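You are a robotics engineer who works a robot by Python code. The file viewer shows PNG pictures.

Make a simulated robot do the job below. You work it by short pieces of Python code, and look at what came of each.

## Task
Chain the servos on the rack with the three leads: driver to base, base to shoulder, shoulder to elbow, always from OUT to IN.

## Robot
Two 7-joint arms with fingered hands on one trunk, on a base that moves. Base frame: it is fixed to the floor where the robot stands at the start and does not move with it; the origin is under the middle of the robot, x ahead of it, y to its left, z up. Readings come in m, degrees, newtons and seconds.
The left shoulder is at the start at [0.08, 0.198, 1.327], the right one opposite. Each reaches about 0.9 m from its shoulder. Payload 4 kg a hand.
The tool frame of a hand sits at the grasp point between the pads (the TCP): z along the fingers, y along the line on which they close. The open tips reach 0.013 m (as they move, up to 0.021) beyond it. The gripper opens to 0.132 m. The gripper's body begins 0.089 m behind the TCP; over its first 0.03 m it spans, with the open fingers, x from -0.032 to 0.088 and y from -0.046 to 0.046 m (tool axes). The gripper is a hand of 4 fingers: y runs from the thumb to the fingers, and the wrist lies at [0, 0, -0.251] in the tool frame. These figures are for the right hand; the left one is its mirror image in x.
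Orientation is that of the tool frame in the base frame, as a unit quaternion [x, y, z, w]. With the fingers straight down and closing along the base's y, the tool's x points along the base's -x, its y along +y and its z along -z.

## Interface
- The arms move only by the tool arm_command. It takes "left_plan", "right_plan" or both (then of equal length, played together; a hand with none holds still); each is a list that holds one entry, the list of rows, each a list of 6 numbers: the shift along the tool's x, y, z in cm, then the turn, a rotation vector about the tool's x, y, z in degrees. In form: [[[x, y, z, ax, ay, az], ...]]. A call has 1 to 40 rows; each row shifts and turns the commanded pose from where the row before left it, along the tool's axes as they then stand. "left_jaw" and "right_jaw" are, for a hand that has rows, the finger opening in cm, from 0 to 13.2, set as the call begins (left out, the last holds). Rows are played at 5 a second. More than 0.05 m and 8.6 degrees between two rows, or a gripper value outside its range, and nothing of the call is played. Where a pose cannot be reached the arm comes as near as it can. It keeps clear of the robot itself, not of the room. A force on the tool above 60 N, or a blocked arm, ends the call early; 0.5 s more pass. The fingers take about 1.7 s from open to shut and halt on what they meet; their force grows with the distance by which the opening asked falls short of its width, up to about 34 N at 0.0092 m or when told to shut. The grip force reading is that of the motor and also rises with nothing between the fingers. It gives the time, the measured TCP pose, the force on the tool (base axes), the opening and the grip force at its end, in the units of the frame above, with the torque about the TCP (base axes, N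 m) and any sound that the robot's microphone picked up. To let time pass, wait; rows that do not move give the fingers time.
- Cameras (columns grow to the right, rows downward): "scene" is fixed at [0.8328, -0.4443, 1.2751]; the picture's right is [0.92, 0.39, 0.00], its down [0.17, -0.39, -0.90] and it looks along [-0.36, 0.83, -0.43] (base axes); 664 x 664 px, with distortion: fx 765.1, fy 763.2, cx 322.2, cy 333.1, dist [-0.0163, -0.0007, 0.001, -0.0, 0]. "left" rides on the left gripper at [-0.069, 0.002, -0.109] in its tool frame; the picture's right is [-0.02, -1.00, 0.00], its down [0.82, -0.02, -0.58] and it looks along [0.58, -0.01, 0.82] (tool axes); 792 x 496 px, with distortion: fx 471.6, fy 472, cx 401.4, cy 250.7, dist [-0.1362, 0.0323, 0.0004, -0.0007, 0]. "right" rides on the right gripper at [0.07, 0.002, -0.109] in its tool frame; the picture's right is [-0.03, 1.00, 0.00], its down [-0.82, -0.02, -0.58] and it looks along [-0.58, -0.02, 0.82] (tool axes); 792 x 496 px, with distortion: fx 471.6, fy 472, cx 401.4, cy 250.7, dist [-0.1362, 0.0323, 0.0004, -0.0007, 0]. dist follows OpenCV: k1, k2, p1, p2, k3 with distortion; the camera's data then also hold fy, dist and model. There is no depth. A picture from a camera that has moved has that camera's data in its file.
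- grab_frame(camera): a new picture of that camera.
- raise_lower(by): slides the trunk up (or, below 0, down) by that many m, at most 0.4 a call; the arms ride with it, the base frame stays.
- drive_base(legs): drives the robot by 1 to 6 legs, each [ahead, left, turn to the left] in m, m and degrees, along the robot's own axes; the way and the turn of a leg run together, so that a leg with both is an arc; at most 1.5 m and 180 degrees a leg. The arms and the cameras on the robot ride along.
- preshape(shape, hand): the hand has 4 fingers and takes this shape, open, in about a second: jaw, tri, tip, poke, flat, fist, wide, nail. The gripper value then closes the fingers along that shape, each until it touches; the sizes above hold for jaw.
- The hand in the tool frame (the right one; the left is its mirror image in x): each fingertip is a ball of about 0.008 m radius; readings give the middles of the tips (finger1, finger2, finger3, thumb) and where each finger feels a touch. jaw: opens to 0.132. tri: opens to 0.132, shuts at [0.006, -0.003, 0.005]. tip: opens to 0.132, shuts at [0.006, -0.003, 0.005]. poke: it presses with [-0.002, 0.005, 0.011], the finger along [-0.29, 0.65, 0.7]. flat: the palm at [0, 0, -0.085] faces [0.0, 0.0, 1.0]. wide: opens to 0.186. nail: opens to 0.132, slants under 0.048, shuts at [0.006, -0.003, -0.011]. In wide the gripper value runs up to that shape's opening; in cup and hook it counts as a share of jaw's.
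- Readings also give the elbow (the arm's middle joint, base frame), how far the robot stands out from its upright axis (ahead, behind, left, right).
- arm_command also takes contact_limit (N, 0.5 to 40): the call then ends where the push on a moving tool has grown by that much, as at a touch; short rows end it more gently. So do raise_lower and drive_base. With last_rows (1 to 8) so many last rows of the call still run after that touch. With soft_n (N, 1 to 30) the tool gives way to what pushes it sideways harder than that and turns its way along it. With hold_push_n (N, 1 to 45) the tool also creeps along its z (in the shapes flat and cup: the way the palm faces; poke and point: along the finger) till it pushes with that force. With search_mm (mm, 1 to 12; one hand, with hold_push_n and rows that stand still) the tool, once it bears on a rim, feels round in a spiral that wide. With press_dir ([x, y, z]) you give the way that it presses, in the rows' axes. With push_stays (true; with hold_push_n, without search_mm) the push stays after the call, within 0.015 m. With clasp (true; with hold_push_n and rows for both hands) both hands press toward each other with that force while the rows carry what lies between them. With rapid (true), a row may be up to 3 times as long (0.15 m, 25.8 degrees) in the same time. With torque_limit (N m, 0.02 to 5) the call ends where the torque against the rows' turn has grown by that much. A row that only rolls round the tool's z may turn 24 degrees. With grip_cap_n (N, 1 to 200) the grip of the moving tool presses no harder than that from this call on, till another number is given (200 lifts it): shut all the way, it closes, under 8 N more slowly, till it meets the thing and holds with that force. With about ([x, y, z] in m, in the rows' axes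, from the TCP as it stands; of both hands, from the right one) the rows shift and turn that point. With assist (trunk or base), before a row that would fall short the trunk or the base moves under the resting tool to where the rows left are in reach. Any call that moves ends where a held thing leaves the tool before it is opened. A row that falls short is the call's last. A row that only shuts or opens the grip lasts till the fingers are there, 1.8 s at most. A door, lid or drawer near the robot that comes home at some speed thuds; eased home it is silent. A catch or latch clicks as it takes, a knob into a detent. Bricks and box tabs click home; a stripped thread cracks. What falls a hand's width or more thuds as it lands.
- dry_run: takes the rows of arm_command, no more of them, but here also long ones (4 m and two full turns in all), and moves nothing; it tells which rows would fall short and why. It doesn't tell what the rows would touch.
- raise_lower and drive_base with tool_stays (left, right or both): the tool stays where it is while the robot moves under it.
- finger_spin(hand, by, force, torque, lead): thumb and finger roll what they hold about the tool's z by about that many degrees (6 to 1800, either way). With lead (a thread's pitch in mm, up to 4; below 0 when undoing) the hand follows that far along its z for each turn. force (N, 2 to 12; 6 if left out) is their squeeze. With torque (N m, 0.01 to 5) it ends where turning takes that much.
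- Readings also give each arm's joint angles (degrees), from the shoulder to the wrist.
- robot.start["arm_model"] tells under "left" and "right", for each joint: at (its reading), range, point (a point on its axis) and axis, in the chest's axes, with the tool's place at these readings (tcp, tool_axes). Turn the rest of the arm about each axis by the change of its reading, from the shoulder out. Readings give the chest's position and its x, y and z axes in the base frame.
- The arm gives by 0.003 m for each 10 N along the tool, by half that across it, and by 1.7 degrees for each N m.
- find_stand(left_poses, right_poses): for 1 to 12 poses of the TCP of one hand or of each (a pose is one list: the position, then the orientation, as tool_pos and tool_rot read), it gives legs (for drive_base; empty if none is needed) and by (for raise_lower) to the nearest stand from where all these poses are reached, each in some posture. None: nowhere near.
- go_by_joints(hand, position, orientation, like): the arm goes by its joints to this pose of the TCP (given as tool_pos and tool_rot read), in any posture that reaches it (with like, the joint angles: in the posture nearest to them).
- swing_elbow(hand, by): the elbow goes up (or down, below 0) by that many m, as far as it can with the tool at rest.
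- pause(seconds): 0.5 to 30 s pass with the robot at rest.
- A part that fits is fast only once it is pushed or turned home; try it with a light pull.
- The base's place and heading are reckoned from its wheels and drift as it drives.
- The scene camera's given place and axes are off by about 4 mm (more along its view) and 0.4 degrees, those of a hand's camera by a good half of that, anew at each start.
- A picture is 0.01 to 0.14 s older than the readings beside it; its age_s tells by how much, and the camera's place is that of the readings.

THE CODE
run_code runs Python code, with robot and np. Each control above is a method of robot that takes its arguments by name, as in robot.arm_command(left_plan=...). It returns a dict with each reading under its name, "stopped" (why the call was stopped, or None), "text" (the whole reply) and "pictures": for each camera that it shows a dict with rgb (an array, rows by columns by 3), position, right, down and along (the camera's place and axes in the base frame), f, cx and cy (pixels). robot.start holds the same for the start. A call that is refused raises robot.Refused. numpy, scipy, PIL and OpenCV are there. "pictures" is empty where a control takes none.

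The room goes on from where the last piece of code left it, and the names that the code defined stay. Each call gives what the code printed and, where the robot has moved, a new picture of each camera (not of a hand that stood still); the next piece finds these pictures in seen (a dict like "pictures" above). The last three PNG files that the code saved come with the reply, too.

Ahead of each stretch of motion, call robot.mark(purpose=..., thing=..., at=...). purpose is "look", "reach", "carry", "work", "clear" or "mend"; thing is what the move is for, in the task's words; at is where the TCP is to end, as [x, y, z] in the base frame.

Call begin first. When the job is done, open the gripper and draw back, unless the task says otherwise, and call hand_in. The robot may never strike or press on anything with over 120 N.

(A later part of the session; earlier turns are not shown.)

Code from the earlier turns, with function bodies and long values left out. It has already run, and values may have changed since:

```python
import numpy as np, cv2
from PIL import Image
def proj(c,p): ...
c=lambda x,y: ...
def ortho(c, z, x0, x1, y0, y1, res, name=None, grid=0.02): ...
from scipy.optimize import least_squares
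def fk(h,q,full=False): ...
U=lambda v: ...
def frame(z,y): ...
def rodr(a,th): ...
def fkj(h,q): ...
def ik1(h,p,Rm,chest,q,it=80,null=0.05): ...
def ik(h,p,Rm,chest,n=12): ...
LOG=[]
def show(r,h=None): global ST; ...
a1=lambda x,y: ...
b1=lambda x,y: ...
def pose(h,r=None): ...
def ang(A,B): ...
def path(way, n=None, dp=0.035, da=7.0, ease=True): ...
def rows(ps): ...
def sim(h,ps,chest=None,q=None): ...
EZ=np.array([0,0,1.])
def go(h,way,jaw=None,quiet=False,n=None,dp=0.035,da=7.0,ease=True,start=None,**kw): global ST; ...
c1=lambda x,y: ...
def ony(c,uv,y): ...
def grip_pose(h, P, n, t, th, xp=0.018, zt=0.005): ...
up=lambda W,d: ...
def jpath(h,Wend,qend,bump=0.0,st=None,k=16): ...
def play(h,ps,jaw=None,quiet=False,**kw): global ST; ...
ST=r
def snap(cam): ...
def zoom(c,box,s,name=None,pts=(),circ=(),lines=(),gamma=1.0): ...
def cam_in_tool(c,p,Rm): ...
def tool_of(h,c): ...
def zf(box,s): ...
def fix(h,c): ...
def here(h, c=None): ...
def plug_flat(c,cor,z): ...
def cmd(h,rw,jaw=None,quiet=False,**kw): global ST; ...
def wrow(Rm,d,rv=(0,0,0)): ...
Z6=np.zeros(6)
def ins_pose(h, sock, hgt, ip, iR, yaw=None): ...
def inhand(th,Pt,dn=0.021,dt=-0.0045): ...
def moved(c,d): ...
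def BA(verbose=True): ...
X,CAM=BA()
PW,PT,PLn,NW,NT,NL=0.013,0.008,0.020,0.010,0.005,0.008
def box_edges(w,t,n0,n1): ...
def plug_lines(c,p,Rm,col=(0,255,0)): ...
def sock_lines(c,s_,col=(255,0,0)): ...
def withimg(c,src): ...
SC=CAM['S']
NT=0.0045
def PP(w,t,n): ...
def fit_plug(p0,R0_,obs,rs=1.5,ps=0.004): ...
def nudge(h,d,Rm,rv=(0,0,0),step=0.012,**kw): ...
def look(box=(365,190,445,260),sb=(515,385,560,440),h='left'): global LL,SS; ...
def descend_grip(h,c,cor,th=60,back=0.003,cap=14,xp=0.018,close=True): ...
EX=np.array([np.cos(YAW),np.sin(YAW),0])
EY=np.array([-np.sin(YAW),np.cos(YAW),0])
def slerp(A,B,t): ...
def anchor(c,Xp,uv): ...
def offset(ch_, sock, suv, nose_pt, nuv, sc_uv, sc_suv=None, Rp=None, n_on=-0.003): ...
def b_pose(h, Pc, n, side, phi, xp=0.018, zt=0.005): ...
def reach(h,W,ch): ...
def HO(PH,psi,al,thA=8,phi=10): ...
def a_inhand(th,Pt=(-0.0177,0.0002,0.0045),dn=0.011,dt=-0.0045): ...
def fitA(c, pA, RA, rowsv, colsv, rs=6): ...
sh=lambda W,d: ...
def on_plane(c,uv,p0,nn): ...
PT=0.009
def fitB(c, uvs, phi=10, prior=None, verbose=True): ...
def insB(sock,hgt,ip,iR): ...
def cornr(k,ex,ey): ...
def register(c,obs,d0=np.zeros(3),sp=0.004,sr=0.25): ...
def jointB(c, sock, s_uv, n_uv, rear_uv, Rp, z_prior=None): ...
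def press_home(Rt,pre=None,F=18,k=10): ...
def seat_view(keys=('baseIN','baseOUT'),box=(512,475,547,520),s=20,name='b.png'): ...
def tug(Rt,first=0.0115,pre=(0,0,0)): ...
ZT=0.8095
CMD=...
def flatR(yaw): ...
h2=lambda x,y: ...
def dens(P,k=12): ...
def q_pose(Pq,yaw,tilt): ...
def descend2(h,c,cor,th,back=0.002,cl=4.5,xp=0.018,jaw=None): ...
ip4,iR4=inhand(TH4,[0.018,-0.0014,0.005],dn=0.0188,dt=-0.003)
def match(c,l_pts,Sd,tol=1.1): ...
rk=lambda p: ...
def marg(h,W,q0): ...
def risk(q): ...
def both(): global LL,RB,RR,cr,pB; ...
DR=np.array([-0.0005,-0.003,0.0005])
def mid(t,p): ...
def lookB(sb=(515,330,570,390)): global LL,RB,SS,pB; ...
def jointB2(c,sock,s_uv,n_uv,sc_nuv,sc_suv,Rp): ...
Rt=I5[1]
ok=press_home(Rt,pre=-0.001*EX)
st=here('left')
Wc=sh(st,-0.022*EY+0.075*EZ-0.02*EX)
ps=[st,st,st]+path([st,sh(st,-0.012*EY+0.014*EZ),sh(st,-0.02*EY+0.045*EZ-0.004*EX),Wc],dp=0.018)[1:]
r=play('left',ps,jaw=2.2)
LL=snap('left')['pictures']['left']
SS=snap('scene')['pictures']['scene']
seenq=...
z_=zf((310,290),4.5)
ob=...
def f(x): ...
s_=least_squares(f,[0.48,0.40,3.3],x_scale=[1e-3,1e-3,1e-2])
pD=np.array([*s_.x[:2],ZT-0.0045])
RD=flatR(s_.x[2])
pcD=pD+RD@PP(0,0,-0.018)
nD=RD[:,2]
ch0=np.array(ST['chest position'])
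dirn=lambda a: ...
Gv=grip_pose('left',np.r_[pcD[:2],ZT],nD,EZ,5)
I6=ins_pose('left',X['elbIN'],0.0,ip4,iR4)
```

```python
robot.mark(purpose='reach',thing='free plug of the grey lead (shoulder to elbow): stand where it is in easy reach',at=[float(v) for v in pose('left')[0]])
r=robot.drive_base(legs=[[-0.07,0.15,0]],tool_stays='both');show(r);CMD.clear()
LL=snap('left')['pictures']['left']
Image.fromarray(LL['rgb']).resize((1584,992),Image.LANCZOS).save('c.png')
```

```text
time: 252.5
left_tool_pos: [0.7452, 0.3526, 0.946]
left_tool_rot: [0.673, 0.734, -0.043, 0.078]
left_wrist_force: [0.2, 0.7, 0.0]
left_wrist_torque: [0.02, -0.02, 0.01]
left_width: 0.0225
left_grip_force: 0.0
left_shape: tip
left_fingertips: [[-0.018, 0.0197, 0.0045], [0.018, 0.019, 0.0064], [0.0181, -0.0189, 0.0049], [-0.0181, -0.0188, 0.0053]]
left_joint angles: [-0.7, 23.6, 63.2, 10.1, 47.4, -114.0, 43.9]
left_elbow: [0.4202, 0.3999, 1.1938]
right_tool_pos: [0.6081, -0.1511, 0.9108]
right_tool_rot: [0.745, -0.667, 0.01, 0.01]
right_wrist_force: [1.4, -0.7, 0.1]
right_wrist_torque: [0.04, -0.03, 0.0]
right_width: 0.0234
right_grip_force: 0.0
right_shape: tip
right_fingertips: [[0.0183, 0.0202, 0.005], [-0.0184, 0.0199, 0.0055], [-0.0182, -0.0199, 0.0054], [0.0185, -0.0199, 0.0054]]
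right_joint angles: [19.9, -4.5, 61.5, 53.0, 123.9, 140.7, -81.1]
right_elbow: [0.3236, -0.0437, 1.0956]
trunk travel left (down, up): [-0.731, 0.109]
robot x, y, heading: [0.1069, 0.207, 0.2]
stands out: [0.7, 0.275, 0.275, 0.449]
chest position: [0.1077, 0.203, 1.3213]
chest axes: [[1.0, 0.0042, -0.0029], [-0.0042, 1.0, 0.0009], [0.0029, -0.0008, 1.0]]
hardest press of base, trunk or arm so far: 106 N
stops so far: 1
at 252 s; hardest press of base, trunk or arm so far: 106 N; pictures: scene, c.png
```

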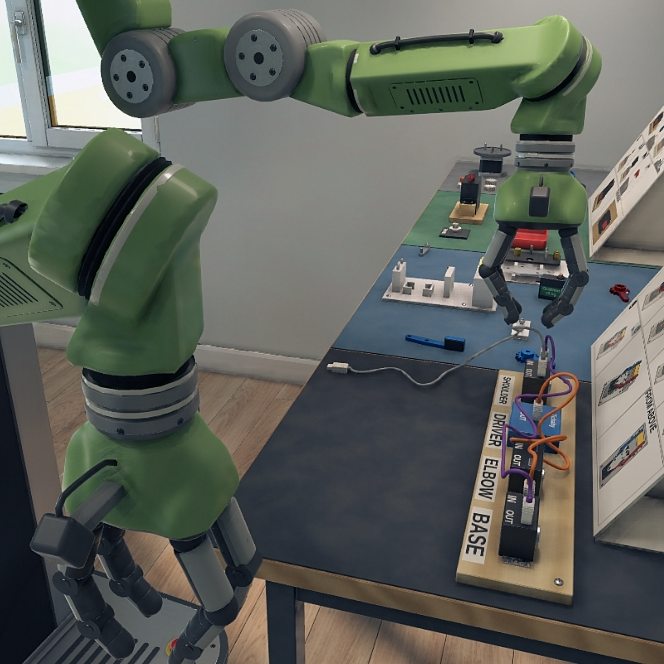

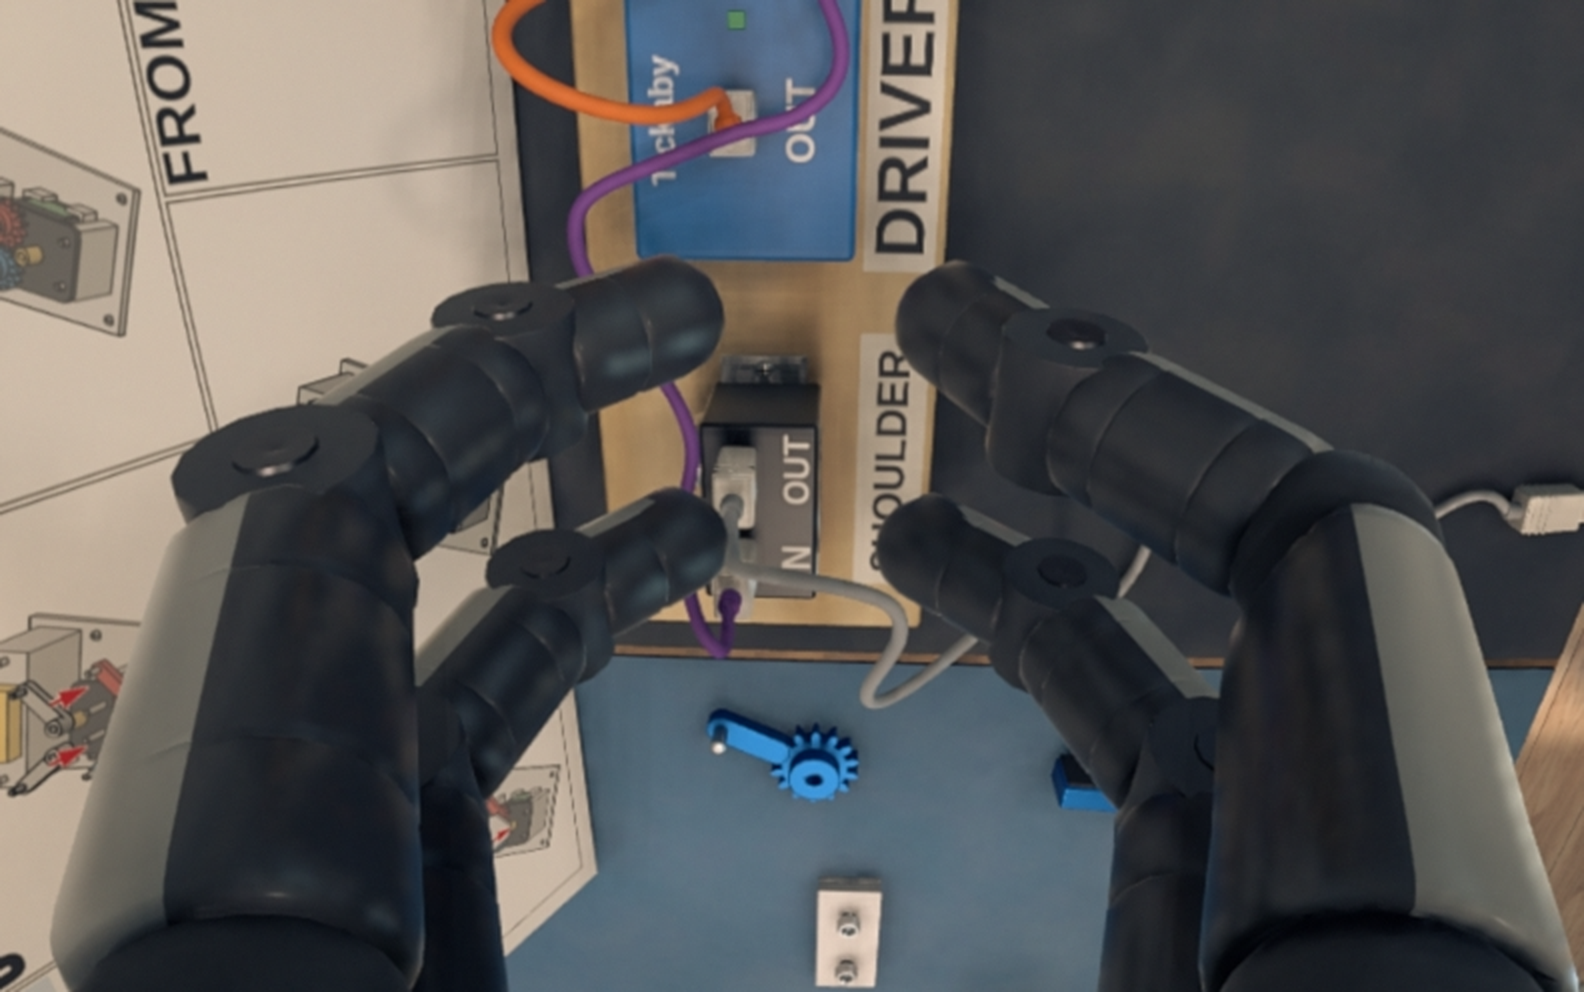

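```python
Lr,xr=register(LL,[(X['led'],h2(737,20)),(X['ss'],h2(767,370))],d0=-DR,sr=0.1)
DR=-xr[:3]*[1,1,0];print(DR)
ch=np.array(ST['chest position'])
Gv=grip_pose('left',np.r_[pcD[:2],ZT]+DR,nD,EZ,5)
Hv=up(Gv,0.018);st=here('left',LL)
way=[st,(np.array([0.63,0.36,0.925]),slerp(st[1],Hv[1],0.5)),(Hv[0]+[0.025,-0.003,0.025],slerp(st[1],Hv[1],0.95)),Hv]
ps=path(way,dp=0.022,da=5.5);S=sim('left',ps)
for (p,Rm),s_ in list(zip(ps,S))[::2]: print(p.round(3),s_.round().astype(int))
d_=robot.dry_run(left_plan=[rows(ps)])['text'];print(len(ps),d_)
if 'every row' in d_ and S[:,1].min()>-39 and S[:,0].max()<4:
    robot.mark(purpose='reach',thing='free plug of the grey lead (shoulder to elbow)',at=[float(v) for v in Gv[0]])
    r=play('left',ps,jaw=2.2);print([l for l in r['text'].split('\n') if 'leant' in l])
    LL=snap('left')['pictures']['left'];u=proj(LL,pcD+DR);bx6=(int(u[0])-50,int(u[1])-55);print(bx6)
    zoom(LL,(bx6[0],bx6[1],bx6[0]+100,bx6[1]+110),8,'c.png',gamma=0.7)
```

```text
camera shift mm [ 2.16 -3.11 -1.62] deg [ 0.01 -0.04 -0.17] res [ 0.6 -0.1 -0.7  0. ]
[-0.0022  0.0031  0.    ]
[0.744 0.354 0.945] [   0   23   52   28   53 -123   50    0]
[0.729 0.355 0.945] [   0   20   55   29   55 -126   46    0]
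[0.7   0.355 0.941] [   0   12   62   30   57 -130   37    0]
[0.671 0.357 0.935] [  -1    5   69   32   58 -133   28    0]
[0.64  0.359 0.928] [  -1   -4   74   34   59 -136   19    0]
[0.607 0.364 0.917] [  -1  -12   78   39   59 -139    9    0]
[0.573 0.376 0.9  ] [  -1  -21   79   46   58 -140   -3    0]
[0.538 0.388 0.878] [   0  -29   78   55   56 -139  -16    0]
[0.504 0.396 0.853] [   0  -35   73   64   53 -136  -29    0]
[0.486 0.398 0.834] [   0  -37   69   69   50 -134  -34    0]
19 every row is in reach
left fingertips at the last pose, as now bent (base frame): [[0.471, 0.378, 0.831], [0.507, 0.382, 0.827], [0.502, 0.42, 0.828], [0.467, 0.416, 0.831]]
time: 256.4
left_tool_pos: [0.4877, 0.3991, 0.8353]
left_tool_rot: [0.997, 0.06, -0.047, 0.003]
left_wrist_force: [0.3, 0.0, 0.1]
left_wrist_torque: [0.0, 0.02, 0.02]
left_width: 0.0225
left_grip_force: 0.0
left_shape: tip
left_fingertips: [[-0.018, 0.0197, 0.0045], [0.018, 0.019, 0.0064], [0.0181, -0.0189, 0.0049], [-0.0181, -0.0188, 0.0053]]
left_joint angles: [-0.1, -42.0, 79.6, 59.8, 46.9, -128.7, -37.0]
left_elbow: [0.1998, 0.4022, 1.0813]
left joints allow a turn about the tool's z of: [160.0, -210.0]
chest position: [0.105, 0.2043, 1.3166]
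hardest press of base, trunk or arm so far: 106 N
stops so far: 1
stopped: None err mm [1.5 1.1 1.3] deg 0.41
[]
(347, 175)
at 256 s; hardest press of base, trunk or arm so far: 106 N; pictures: scene, left, c.png
```

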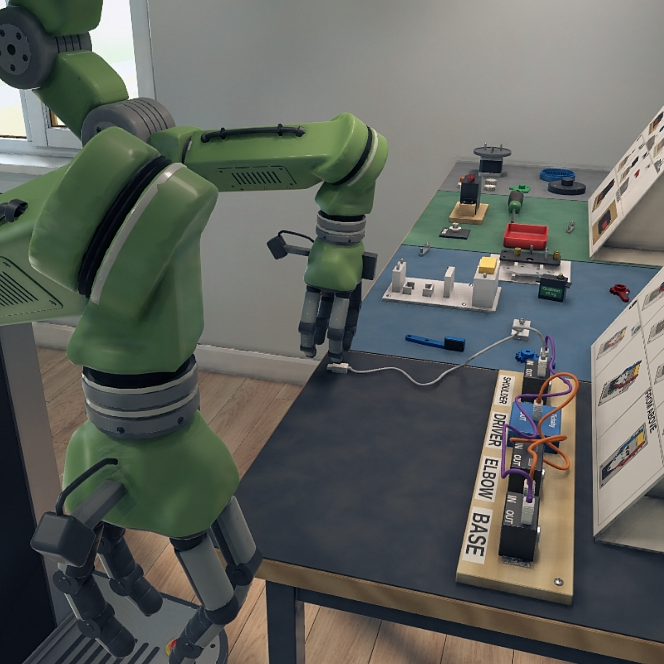

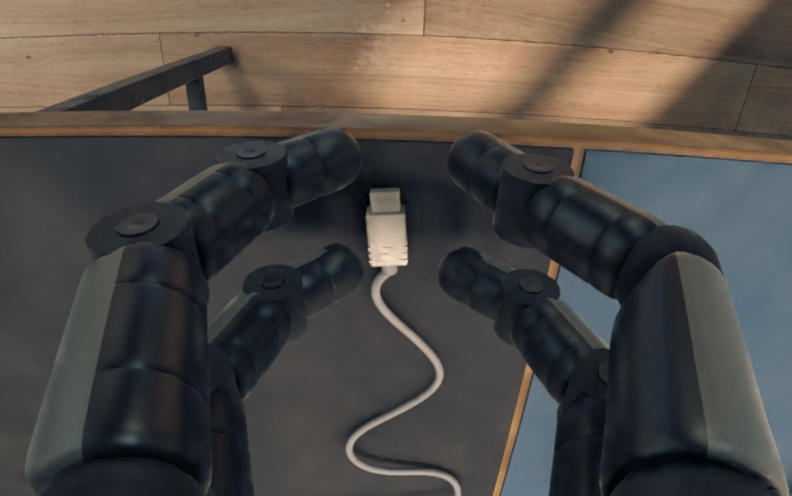

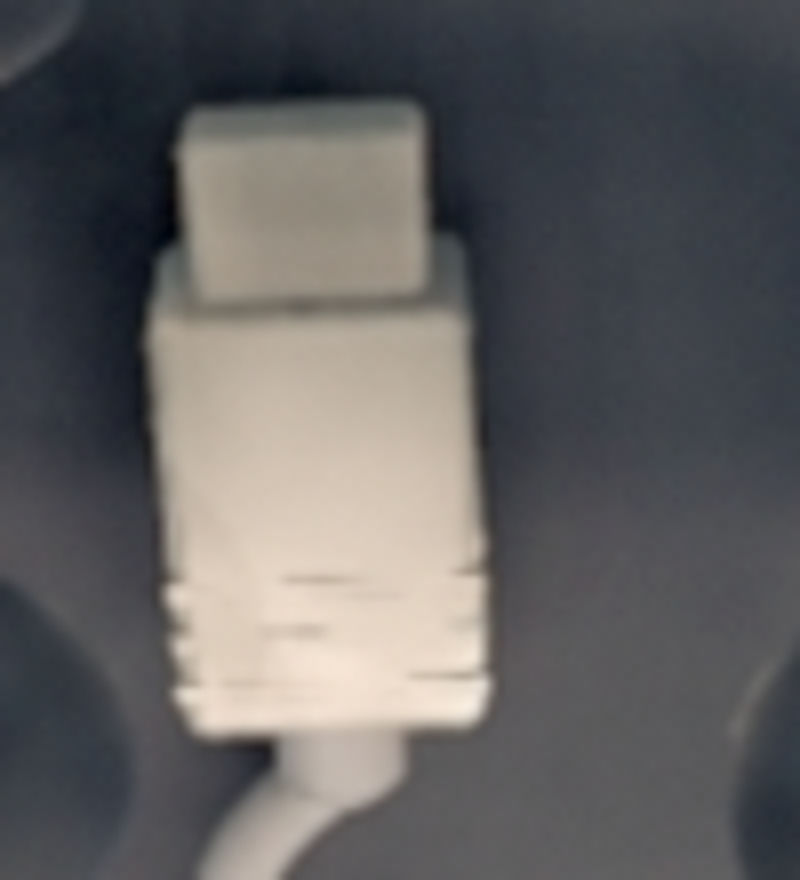

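```python
z_=zf(bx6,8)
cor=[z_(145,328),z_(472,318),z_(490,724),z_(182,738)]
G6,pc6,n6=descend2('left',LL,cor,5,back=0.0,jaw=2.0)
print(ST['left_joint angles'],[l for l in ST['text'].split('\n') if 'leant' in l])
LL=snap('left')['pictures']['left'];pT,RT=here('left',LL);print('P',(pT+RT@[0.018,0,0.005]))
zoom(LL,(345,190,455,310),7,'c.png',gamma=0.7,pts=[proj(LL,pT+RT@[0.018,0,0.005])])
```

```text
plug centre [0.5059 0.3966 0.8095] yaw -169.2 W 13.48 L 19.71
delta mm [  1.8  -5.4 -18.7] 3.99
stopped: stopped in row 6 (left hand): the force on the tool changed by as much as was asked; the commanded pose now lies on the row's line, as far along as the tool got err mm [ 0.5 -1.2  5.3] deg 0.48
['left_tool_pos: [0.4892, 0.3921, 0.8153]', 'left_wrist_force: [1.0, -0.1, 1.8]', 'left_grip_force: 0.1', 'left_fingertips: [[-0.0186, 0.0164, 0.0051], [0.0183, 0.0183, 0.0052], [0.0175, -0.0182, 0.0051], [-0.0182, -0.0178, 0.0047]]', 'left_touch: [-, [0.0226, 0.0167, 0.0139], -, -]']
[-1.3, -40.9, 76.7, 59.4, 43.9, -123.9, -35.0] []
P [0.5064 0.3964 0.8091]
at 258 s; hardest press of base, trunk or arm so far: 106 N; pictures: scene, left, c.png
```

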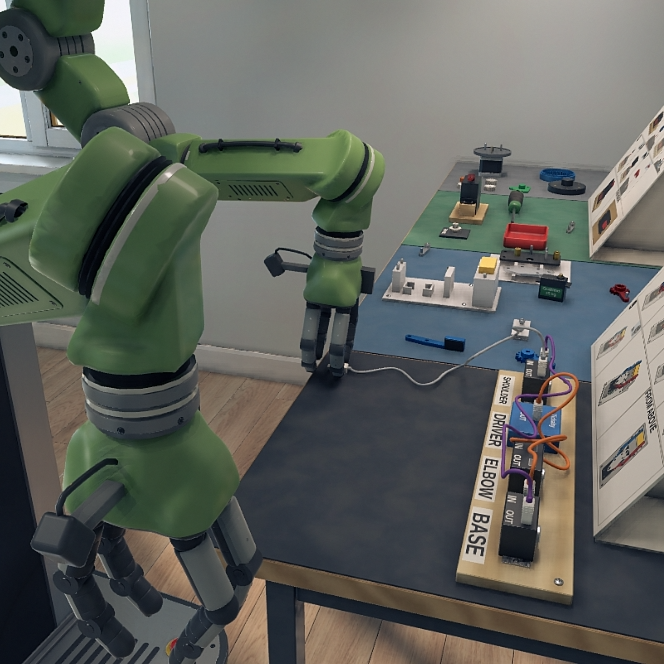

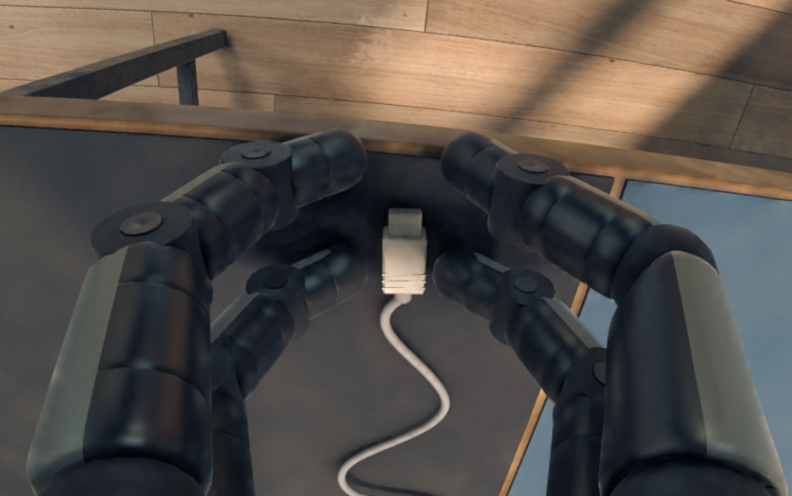

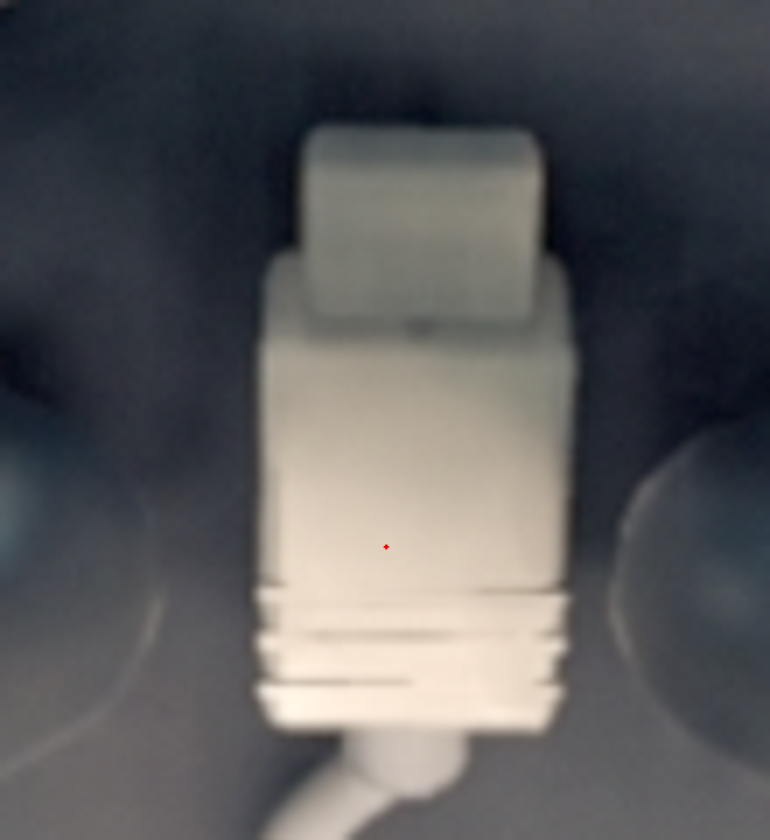

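```python
Rt=G6[1]
r=cmd('left',[wrow(Rt,-0.0007*EZ+0.0007*EY),Z6,Z6,Z6],jaw=0,grip_cap_n=12,hold_push_n=3.5,press_dir=Rt.T@-EZ)
LL=snap('left')['pictures']['left'];zoom(LL,(345,190,455,310),7,'c.png',gamma=0.7)
st=here('left',LL)
vp=lambda x,y,dz,yaw:grip_pose('left',[x,y,ZT+dz],dirn(yaw),EZ,5)
way=[st,up(st,0.008),vp(0.515,0.36,0.016,-160),vp(0.535,0.27,0.018,-128),vp(0.566,0.185,0.014,-97),vp(0.575,0.165,0.004,-90)]
ps=path(way,dp=0.022,da=6);S=sim('left',ps)
for (p,Rm),s_ in list(zip(ps,S))[::2]: print(p.round(3),s_.round().astype(int))
d_=robot.dry_run(left_plan=[rows(ps)])['text'];print(len(ps),d_)
```

```text
time: 260.3
left_tool_pos: [0.4898, 0.3942, 0.8164]
left_tool_rot: [0.995, 0.094, -0.04, 0.002]
left_wrist_force: [0.8, -0.1, 4.4]
left_mean force: [0.04, -0.51, 2.41]
left_wrist_torque: [-0.02, -0.08, -0.04]
left_width: 0.0039
left_grip_force: 11.8
left_shape: tip
left_fingertips: [[-0.0182, 0.0051, 0.004], [0.0176, 0.013, 0.0052], [0.0178, -0.0108, 0.0054], [-0.0185, -0.0062, 0.0039]]
left_touch: [-, [0.0196, 0.0081, 0.0061], [0.0191, -0.0063, 0.0062], -]
left_joint angles: [-1.1, -40.9, 76.5, 59.4, 43.8, -123.8, -35.2]
left_elbow: [0.2025, 0.4005, 1.0754]
left joints allow a turn about the tool's z of: [150.0, -210.0]
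chest position: [0.105, 0.2041, 1.3166]
hardest press of base, trunk or arm so far: 106 N
stops so far: 1
[0.489 0.395 0.816] [   0  -36   68   66   47 -129  -32    0]
[0.492 0.383 0.829] [  -2  -36   69   67   50 -133  -24    0]
[0.503 0.335 0.833] [  -9  -33   70   63   51 -132   -6    0]
[0.513 0.296 0.834] [ -15  -30   70   60   51 -129   11    0]
[0.524 0.258 0.834] [ -19  -26   69   56   50 -126   26    0]
[0.538 0.222 0.834] [ -24  -20   68   51   48 -123   41    0]
[0.555 0.186 0.832] [ -27  -13   65   45   45 -118   54    0]
[0.571 0.154 0.824] [ -30   -5   60   40   42 -113   65    0]
16 every row is in reach
left fingertips at the last pose, as now bent (base frame): [[0.579, 0.129, 0.815], [0.587, 0.165, 0.811], [0.563, 0.165, 0.811], [0.568, 0.129, 0.815]]
at 260 s; hardest press of base, trunk or arm so far: 106 N; pictures: scene, left, c.png
```

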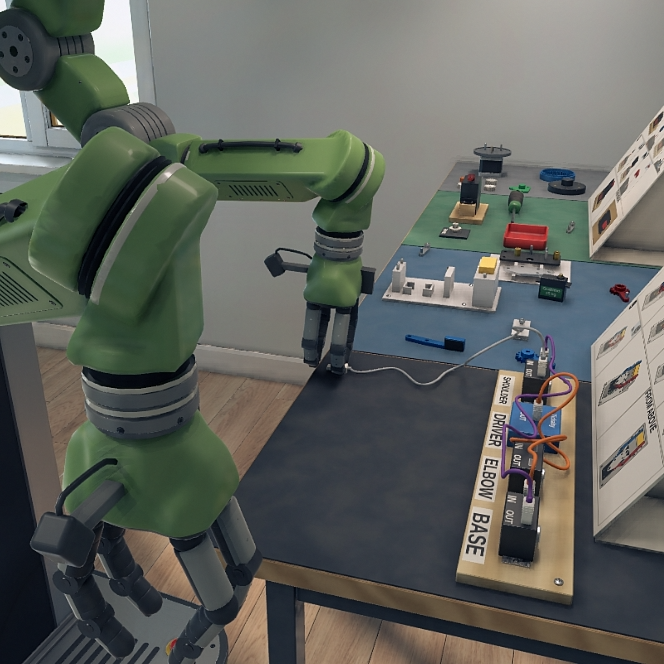

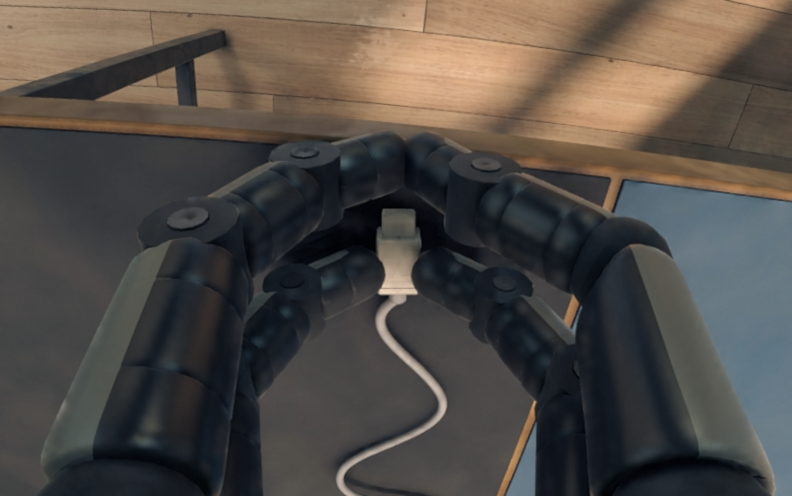

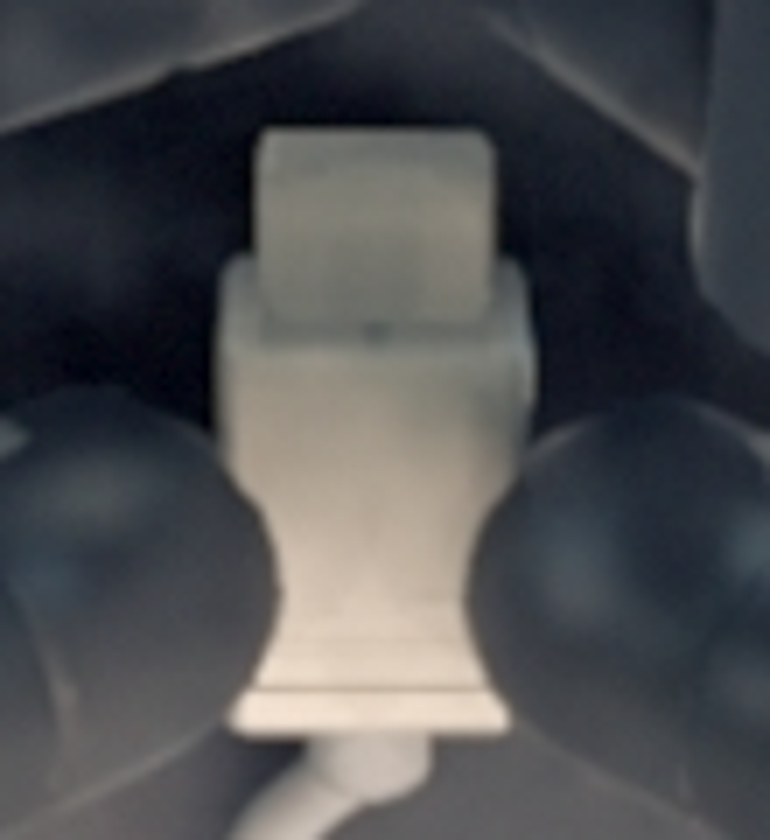

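```python
robot.mark(purpose='carry',thing='free grey plug: turn it on the table so that it can be gripped for the elbow IN socket',at=[float(v) for v in way[-1][0]])
r=play('left',ps);print([l for l in r['text'].split('\n') if 'leant' in l])
if 'left_touch' in r['text']:
    Rt=way[-1][1]
    r=cmd('left',[wrow(Rt,-0.0015*EZ)]*6,contact_limit=2.5,quiet=True);print(r['stopped'],r['left_tool_pos'],r['left_wrist_force'])
    r=cmd('left',[Z6,Z6,wrow(Rt,0.002*EZ)],jaw=2.2,quiet=True)
LL=snap('left')['pictures']['left'];SS=snap('scene')['pictures']['scene'];zoom(LL,(345,190,455,310),7,'c.png',gamma=0.7)
zoom(SS,(290,290,600,540),4.2,'a.png',gamma=0.8)
```

```text
time: 264.2
left_tool_pos: [0.5739, 0.147, 0.8189]
left_tool_rot: [0.708, 0.705, -0.028, 0.028]
left_wrist_force: [0.2, 0.5, 0.0]
left_wrist_torque: [-0.02, -0.05, -0.03]
left_width: 0.0039
left_grip_force: 12.1
left_shape: tip
left_fingertips: [[-0.0182, 0.0051, 0.004], [0.0173, 0.0124, 0.0051], [0.0178, -0.0108, 0.0054], [-0.0185, -0.0062, 0.0039]]
left_touch: [-, [0.0185, 0.0073, 0.0065], [0.0191, -0.0056, 0.0066], -]
left_joint angles: [-31.3, -6.2, 71.5, 23.4, 36.7, -104.2, 63.3]
left_elbow: [0.3098, 0.3257, 1.1129]
left joints allow a turn about the tool's z of: [240.0, -110.0]
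chest position: [0.1065, 0.2022, 1.3184]
hardest press of base, trunk or arm so far: 106 N
stops so far: 1
stopped: None err mm [-1.1 -0.5 -1.1] deg 0.52
[]
stopped in row 4 (left hand): the force on the tool changed by as much as was asked; the commanded pose now lies on the row's line, as far along as the tool got [0.5755, 0.1458, 0.8156] [0.7, 0.1, 1.1]
at 267 s; hardest press of base, trunk or arm so far: 106 N; pictures: scene, left, c.png, a.png
```

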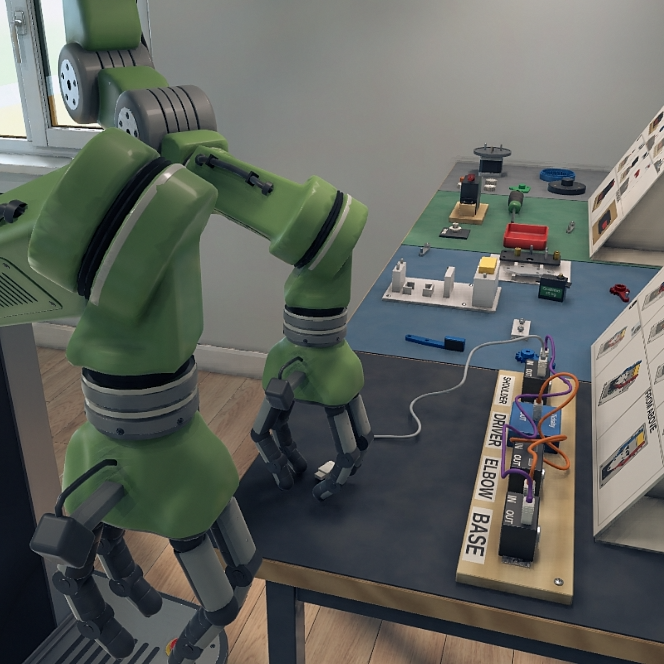

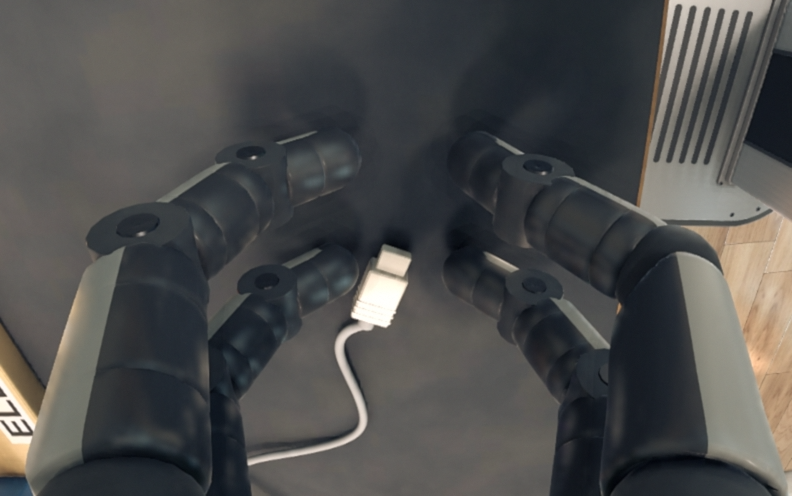

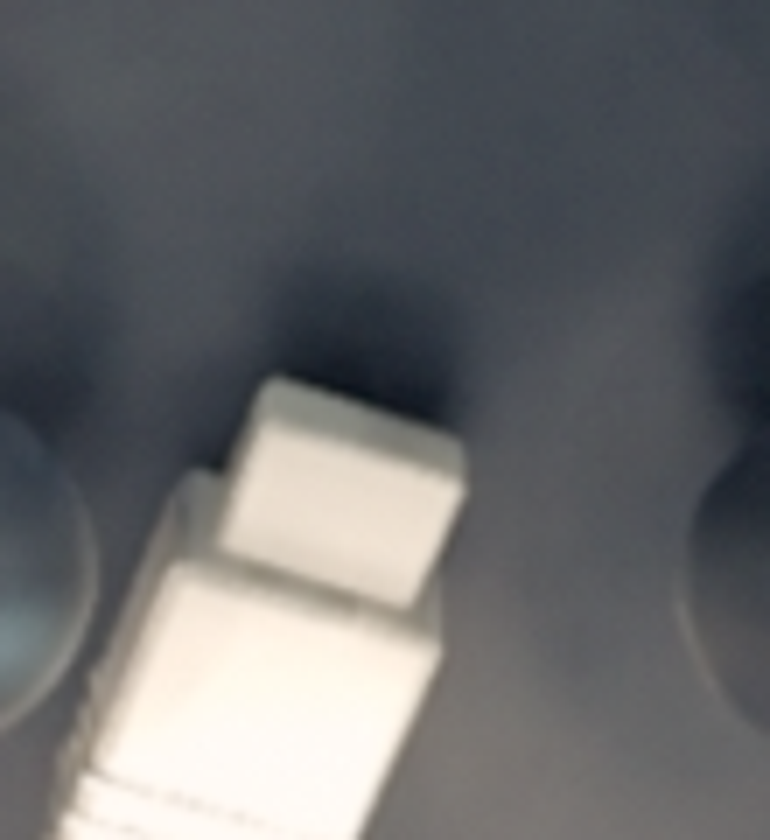

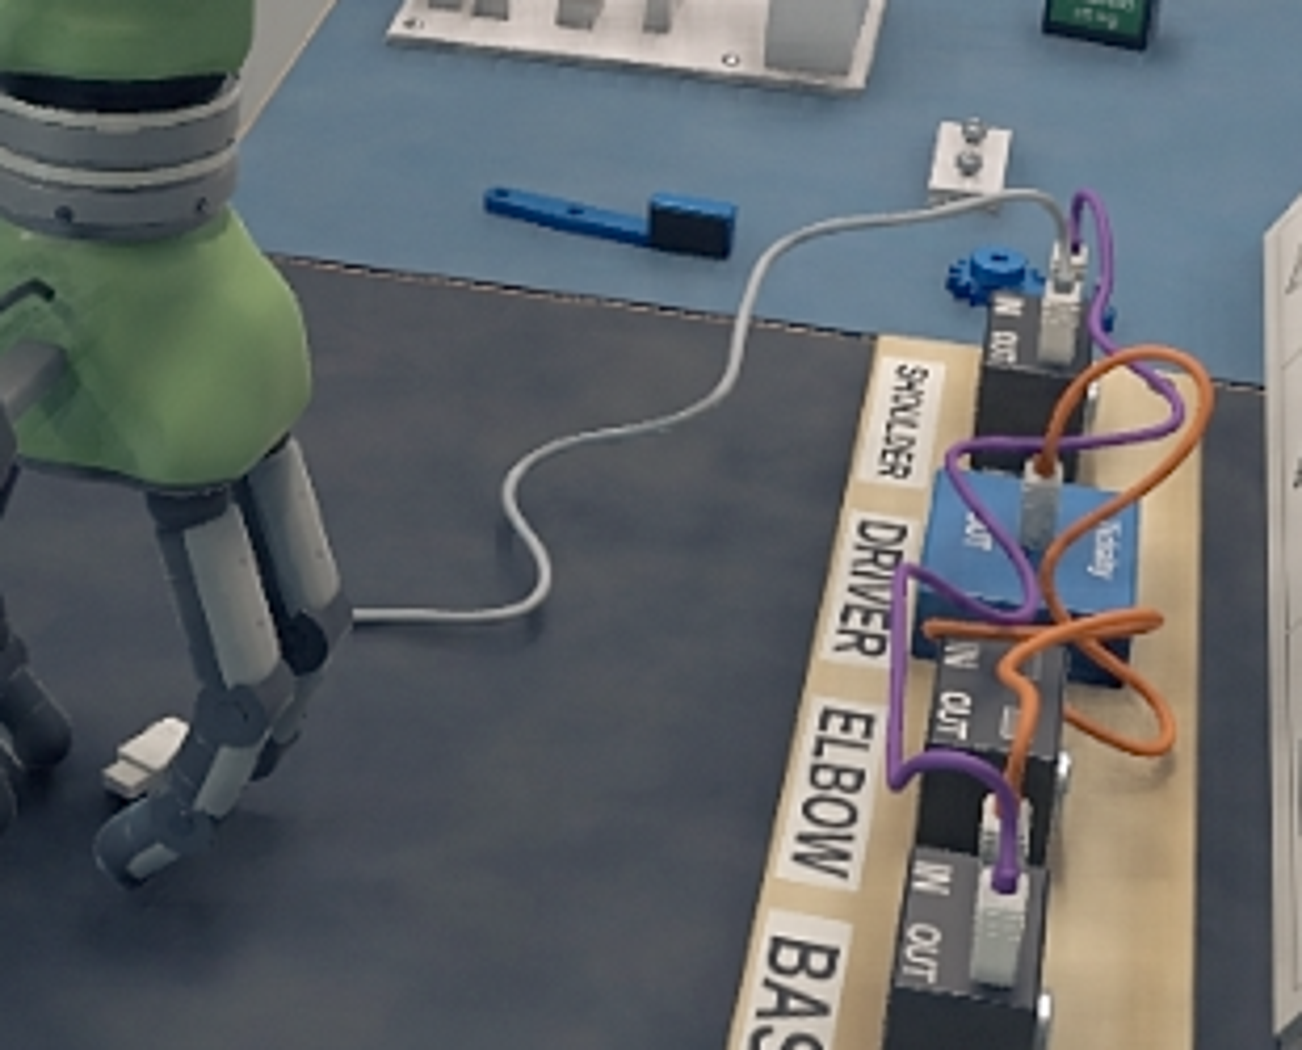

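```python
LL=snap('left')['pictures']['left']
zoom(LL,(335,230,435,340),8,'c.png',gamma=0.9)
z_=zf((335,230),8)
cor=[z_(275,318),z_(585,418),z_(430,780),z_(130,690)]
zoom(LL,(335,230,435,340),8,'c.png',gamma=0.9,pts=cor)
pc6,n6=plug_flat(LL,cor,ZT)
ch=np.array(ST['chest position'])
for th in (62,68):
    Gd=grip_pose('left',np.r_[pc6[:2],ZT]-0.002*n6,n6,EZ,th);print(th,marg('left',Gd,[0,10,30,35,105,-118,20]),reach('left',Gd,ch),(Gd[0]-0.251*Gd[1][:,2]).round(3))
```

```text
plug centre [0.5801 0.1782 0.8095] yaw -108.4 W 13.04 L 19.4
62 (34, array([  -1.4486,   14.288 ,   25.5771,   36.7485,  100.5069, -121.6516,   21.9991])) 0.5969543353259941 [0.649 0.387 0.946]
68 (33, array([   0.0714,   21.1101,   15.714 ,   35.2291,  106.1986, -123.6712,   19.3069])) 0.6149094888335938 [0.654 0.399 0.922]
at 267 s; hardest press of base, trunk or arm so far: 106 N; pictures: c.png
```

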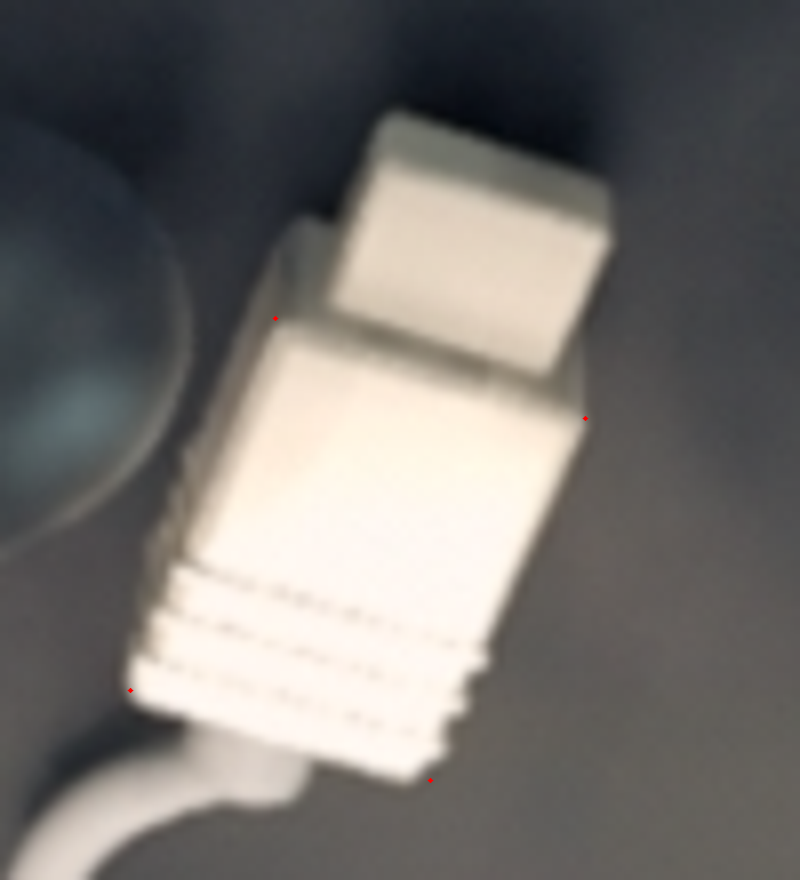

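```python
TH6=67
Gd=grip_pose('left',np.r_[pc6[:2],ZT]-0.002*n6,n6,EZ,TH6)
st=here('left',LL);Pl=np.array([0.018,0,0.005]);P0=st[0]+st[1]@Pl;P1=Gd[0]+Gd[1]@Pl+0.014*EZ
way=[st]
for t in np.linspace(0,1,8)[1:]:
    Rm=slerp(st[1],Gd[1],t);Pp_=P0+(P1-P0)*t;Pp_[2]=P0[2]+(P1[2]-P0[2])*min(1,t*4)
    way.append((Pp_-Rm@Pl,Rm))
ps=path(way,da=5.5);S=sim('left',ps);print(S[[0,len(S)//2,-1]].round(0))
d_=robot.dry_run(left_plan=[rows(ps)])['text'];print(len(ps),d_)
if 'every row' in d_:
    robot.mark(purpose='reach',thing='free plug of the grey lead, flat grip for the elbow IN socket',at=[float(v) for v in Gd[0]])
    r=play('left',ps);print([l for l in r['text'].split('\n') if 'leant' in l])
    LL=snap('left')['pictures']['left'];zoom(LL,(350,225,450,335),8,'c.png',gamma=0.8)
```

```text
[[ -31.   -4.   60.   37.   40. -111.   66.    0.]
 [ -11.   -7.   55.   41.   75. -112.   39.    0.]
 [  -0.   16.   24.   35.  107. -125.   23.    0.]]
14 every row is in reach
left fingertips at the last pose, as now bent (base frame): [[0.595, 0.161, 0.856], [0.601, 0.173, 0.823], [0.562, 0.185, 0.823], [0.559, 0.173, 0.856]]
time: 270.4
left_tool_pos: [0.5812, 0.1783, 0.8426]
left_tool_rot: [0.674, 0.49, -0.448, 0.326]
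left_wrist_force: [-1.1, -0.6, 0.8]
left_wrist_torque: [0.01, -0.02, 0.04]
left_width: 0.0222
left_grip_force: 0.1
left_shape: tip
left_fingertips: [[-0.0176, 0.0186, 0.0052], [0.0178, 0.019, 0.0056], [0.0182, -0.0184, 0.006], [-0.0185, -0.0192, 0.0052]]
left_joint angles: [-0.6, 12.9, 44.3, 10.6, 102.4, -118.8, 12.6]
left_elbow: [0.3817, 0.3998, 1.0912]
left joints allow a turn about the tool's z of: [200.0, -160.0]
chest position: [0.1058, 0.2036, 1.3144]
hardest press of base, trunk or arm so far: 106 N
stops so far: 1
stopped: None err mm [1.3 0.5 0.6] deg 0.53
[]
at 270 s; hardest press of base, trunk or arm so far: 106 N; pictures: scene, left, c.png
```

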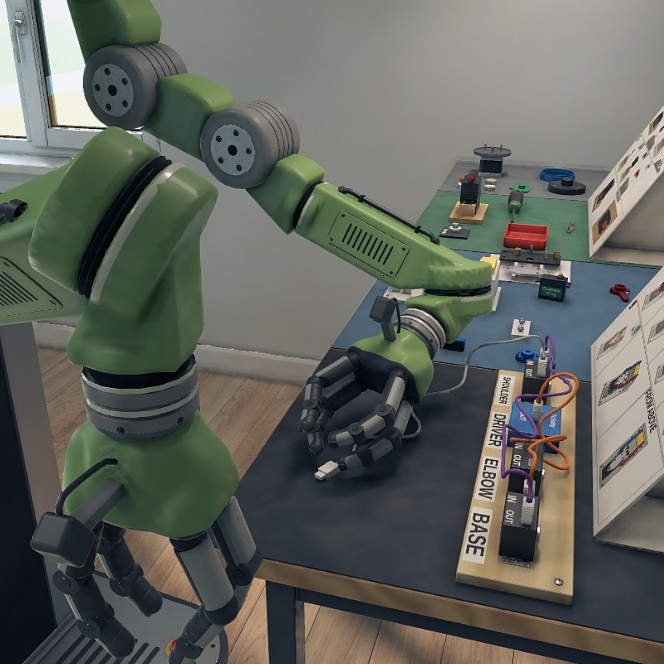

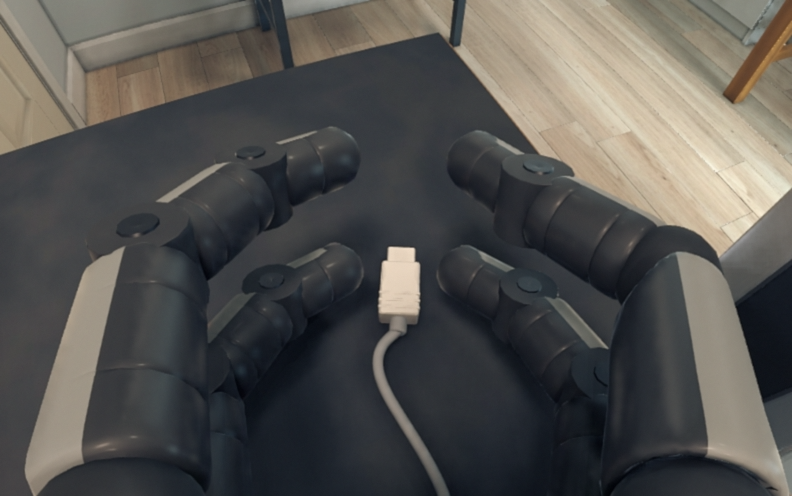

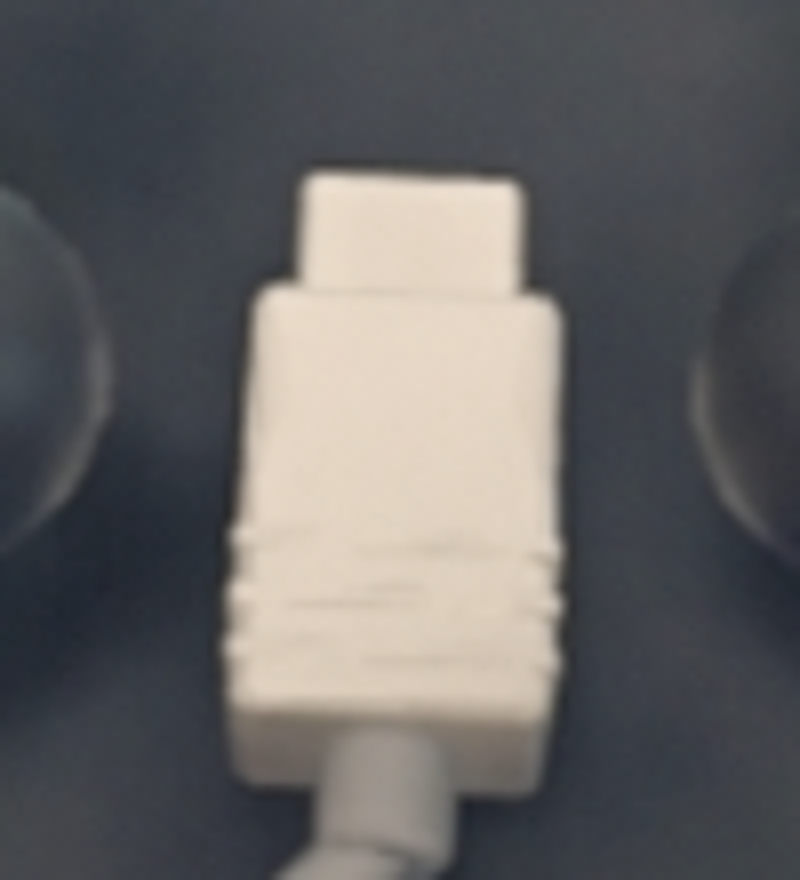

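```python
z_=zf((350,225),8)
cor=[z_(253,283),z_(565,296),z_(554,712),z_(225,699)]
G6,pc6,n6=descend2('left',LL,cor,TH6,back=0.002,jaw=1.9)
print(ST['left_joint angles'],[l for l in ST['text'].split('\n') if 'leant' in l or 'reach' in l])
LL=snap('left')['pictures']['left'];pT,RT=here('left',LL);print('P',(pT+RT@[0.018,0,0.005]))
zoom(LL,(340,200,460,320),7,'c.png',gamma=0.8,pts=[proj(LL,pT+RT@[0.018,0,0.005])])
```

```text
plug centre [0.5799 0.1806 0.8095] yaw -109.7 W 13.21 L 19.33
delta mm [  0.2   1.1 -13.6] 1.85
stopped: stopped in row 7 (left hand): the force on the tool changed by as much as was asked; the commanded pose now lies on the row's line, as far along as the tool got err mm [ 1.6 -1.1  4.9] deg 0.41
['left_tool_pos: [0.5814, 0.1791, 0.8269]', 'left_wrist_force: [0.9, 0.7, 0.7]', 'left_grip_force: 0.0', 'left_fingertips: [[-0.0182, 0.0173, 0.0054], [0.0175, 0.0169, 0.0046], [0.0178, -0.0181, 0.0047], [-0.0178, -0.0172, 0.0045]]', 'left_touch: [-, [0.0235, 0.0157, 0.014], -, -]']
[-0.9, 19.7, 35.6, 9.4, 100.9, -118.4, 9.5] []
P [0.5823 0.1814 0.8089]
at 272 s; hardest press of base, trunk or arm so far: 106 N; pictures: scene, left, c.png
```

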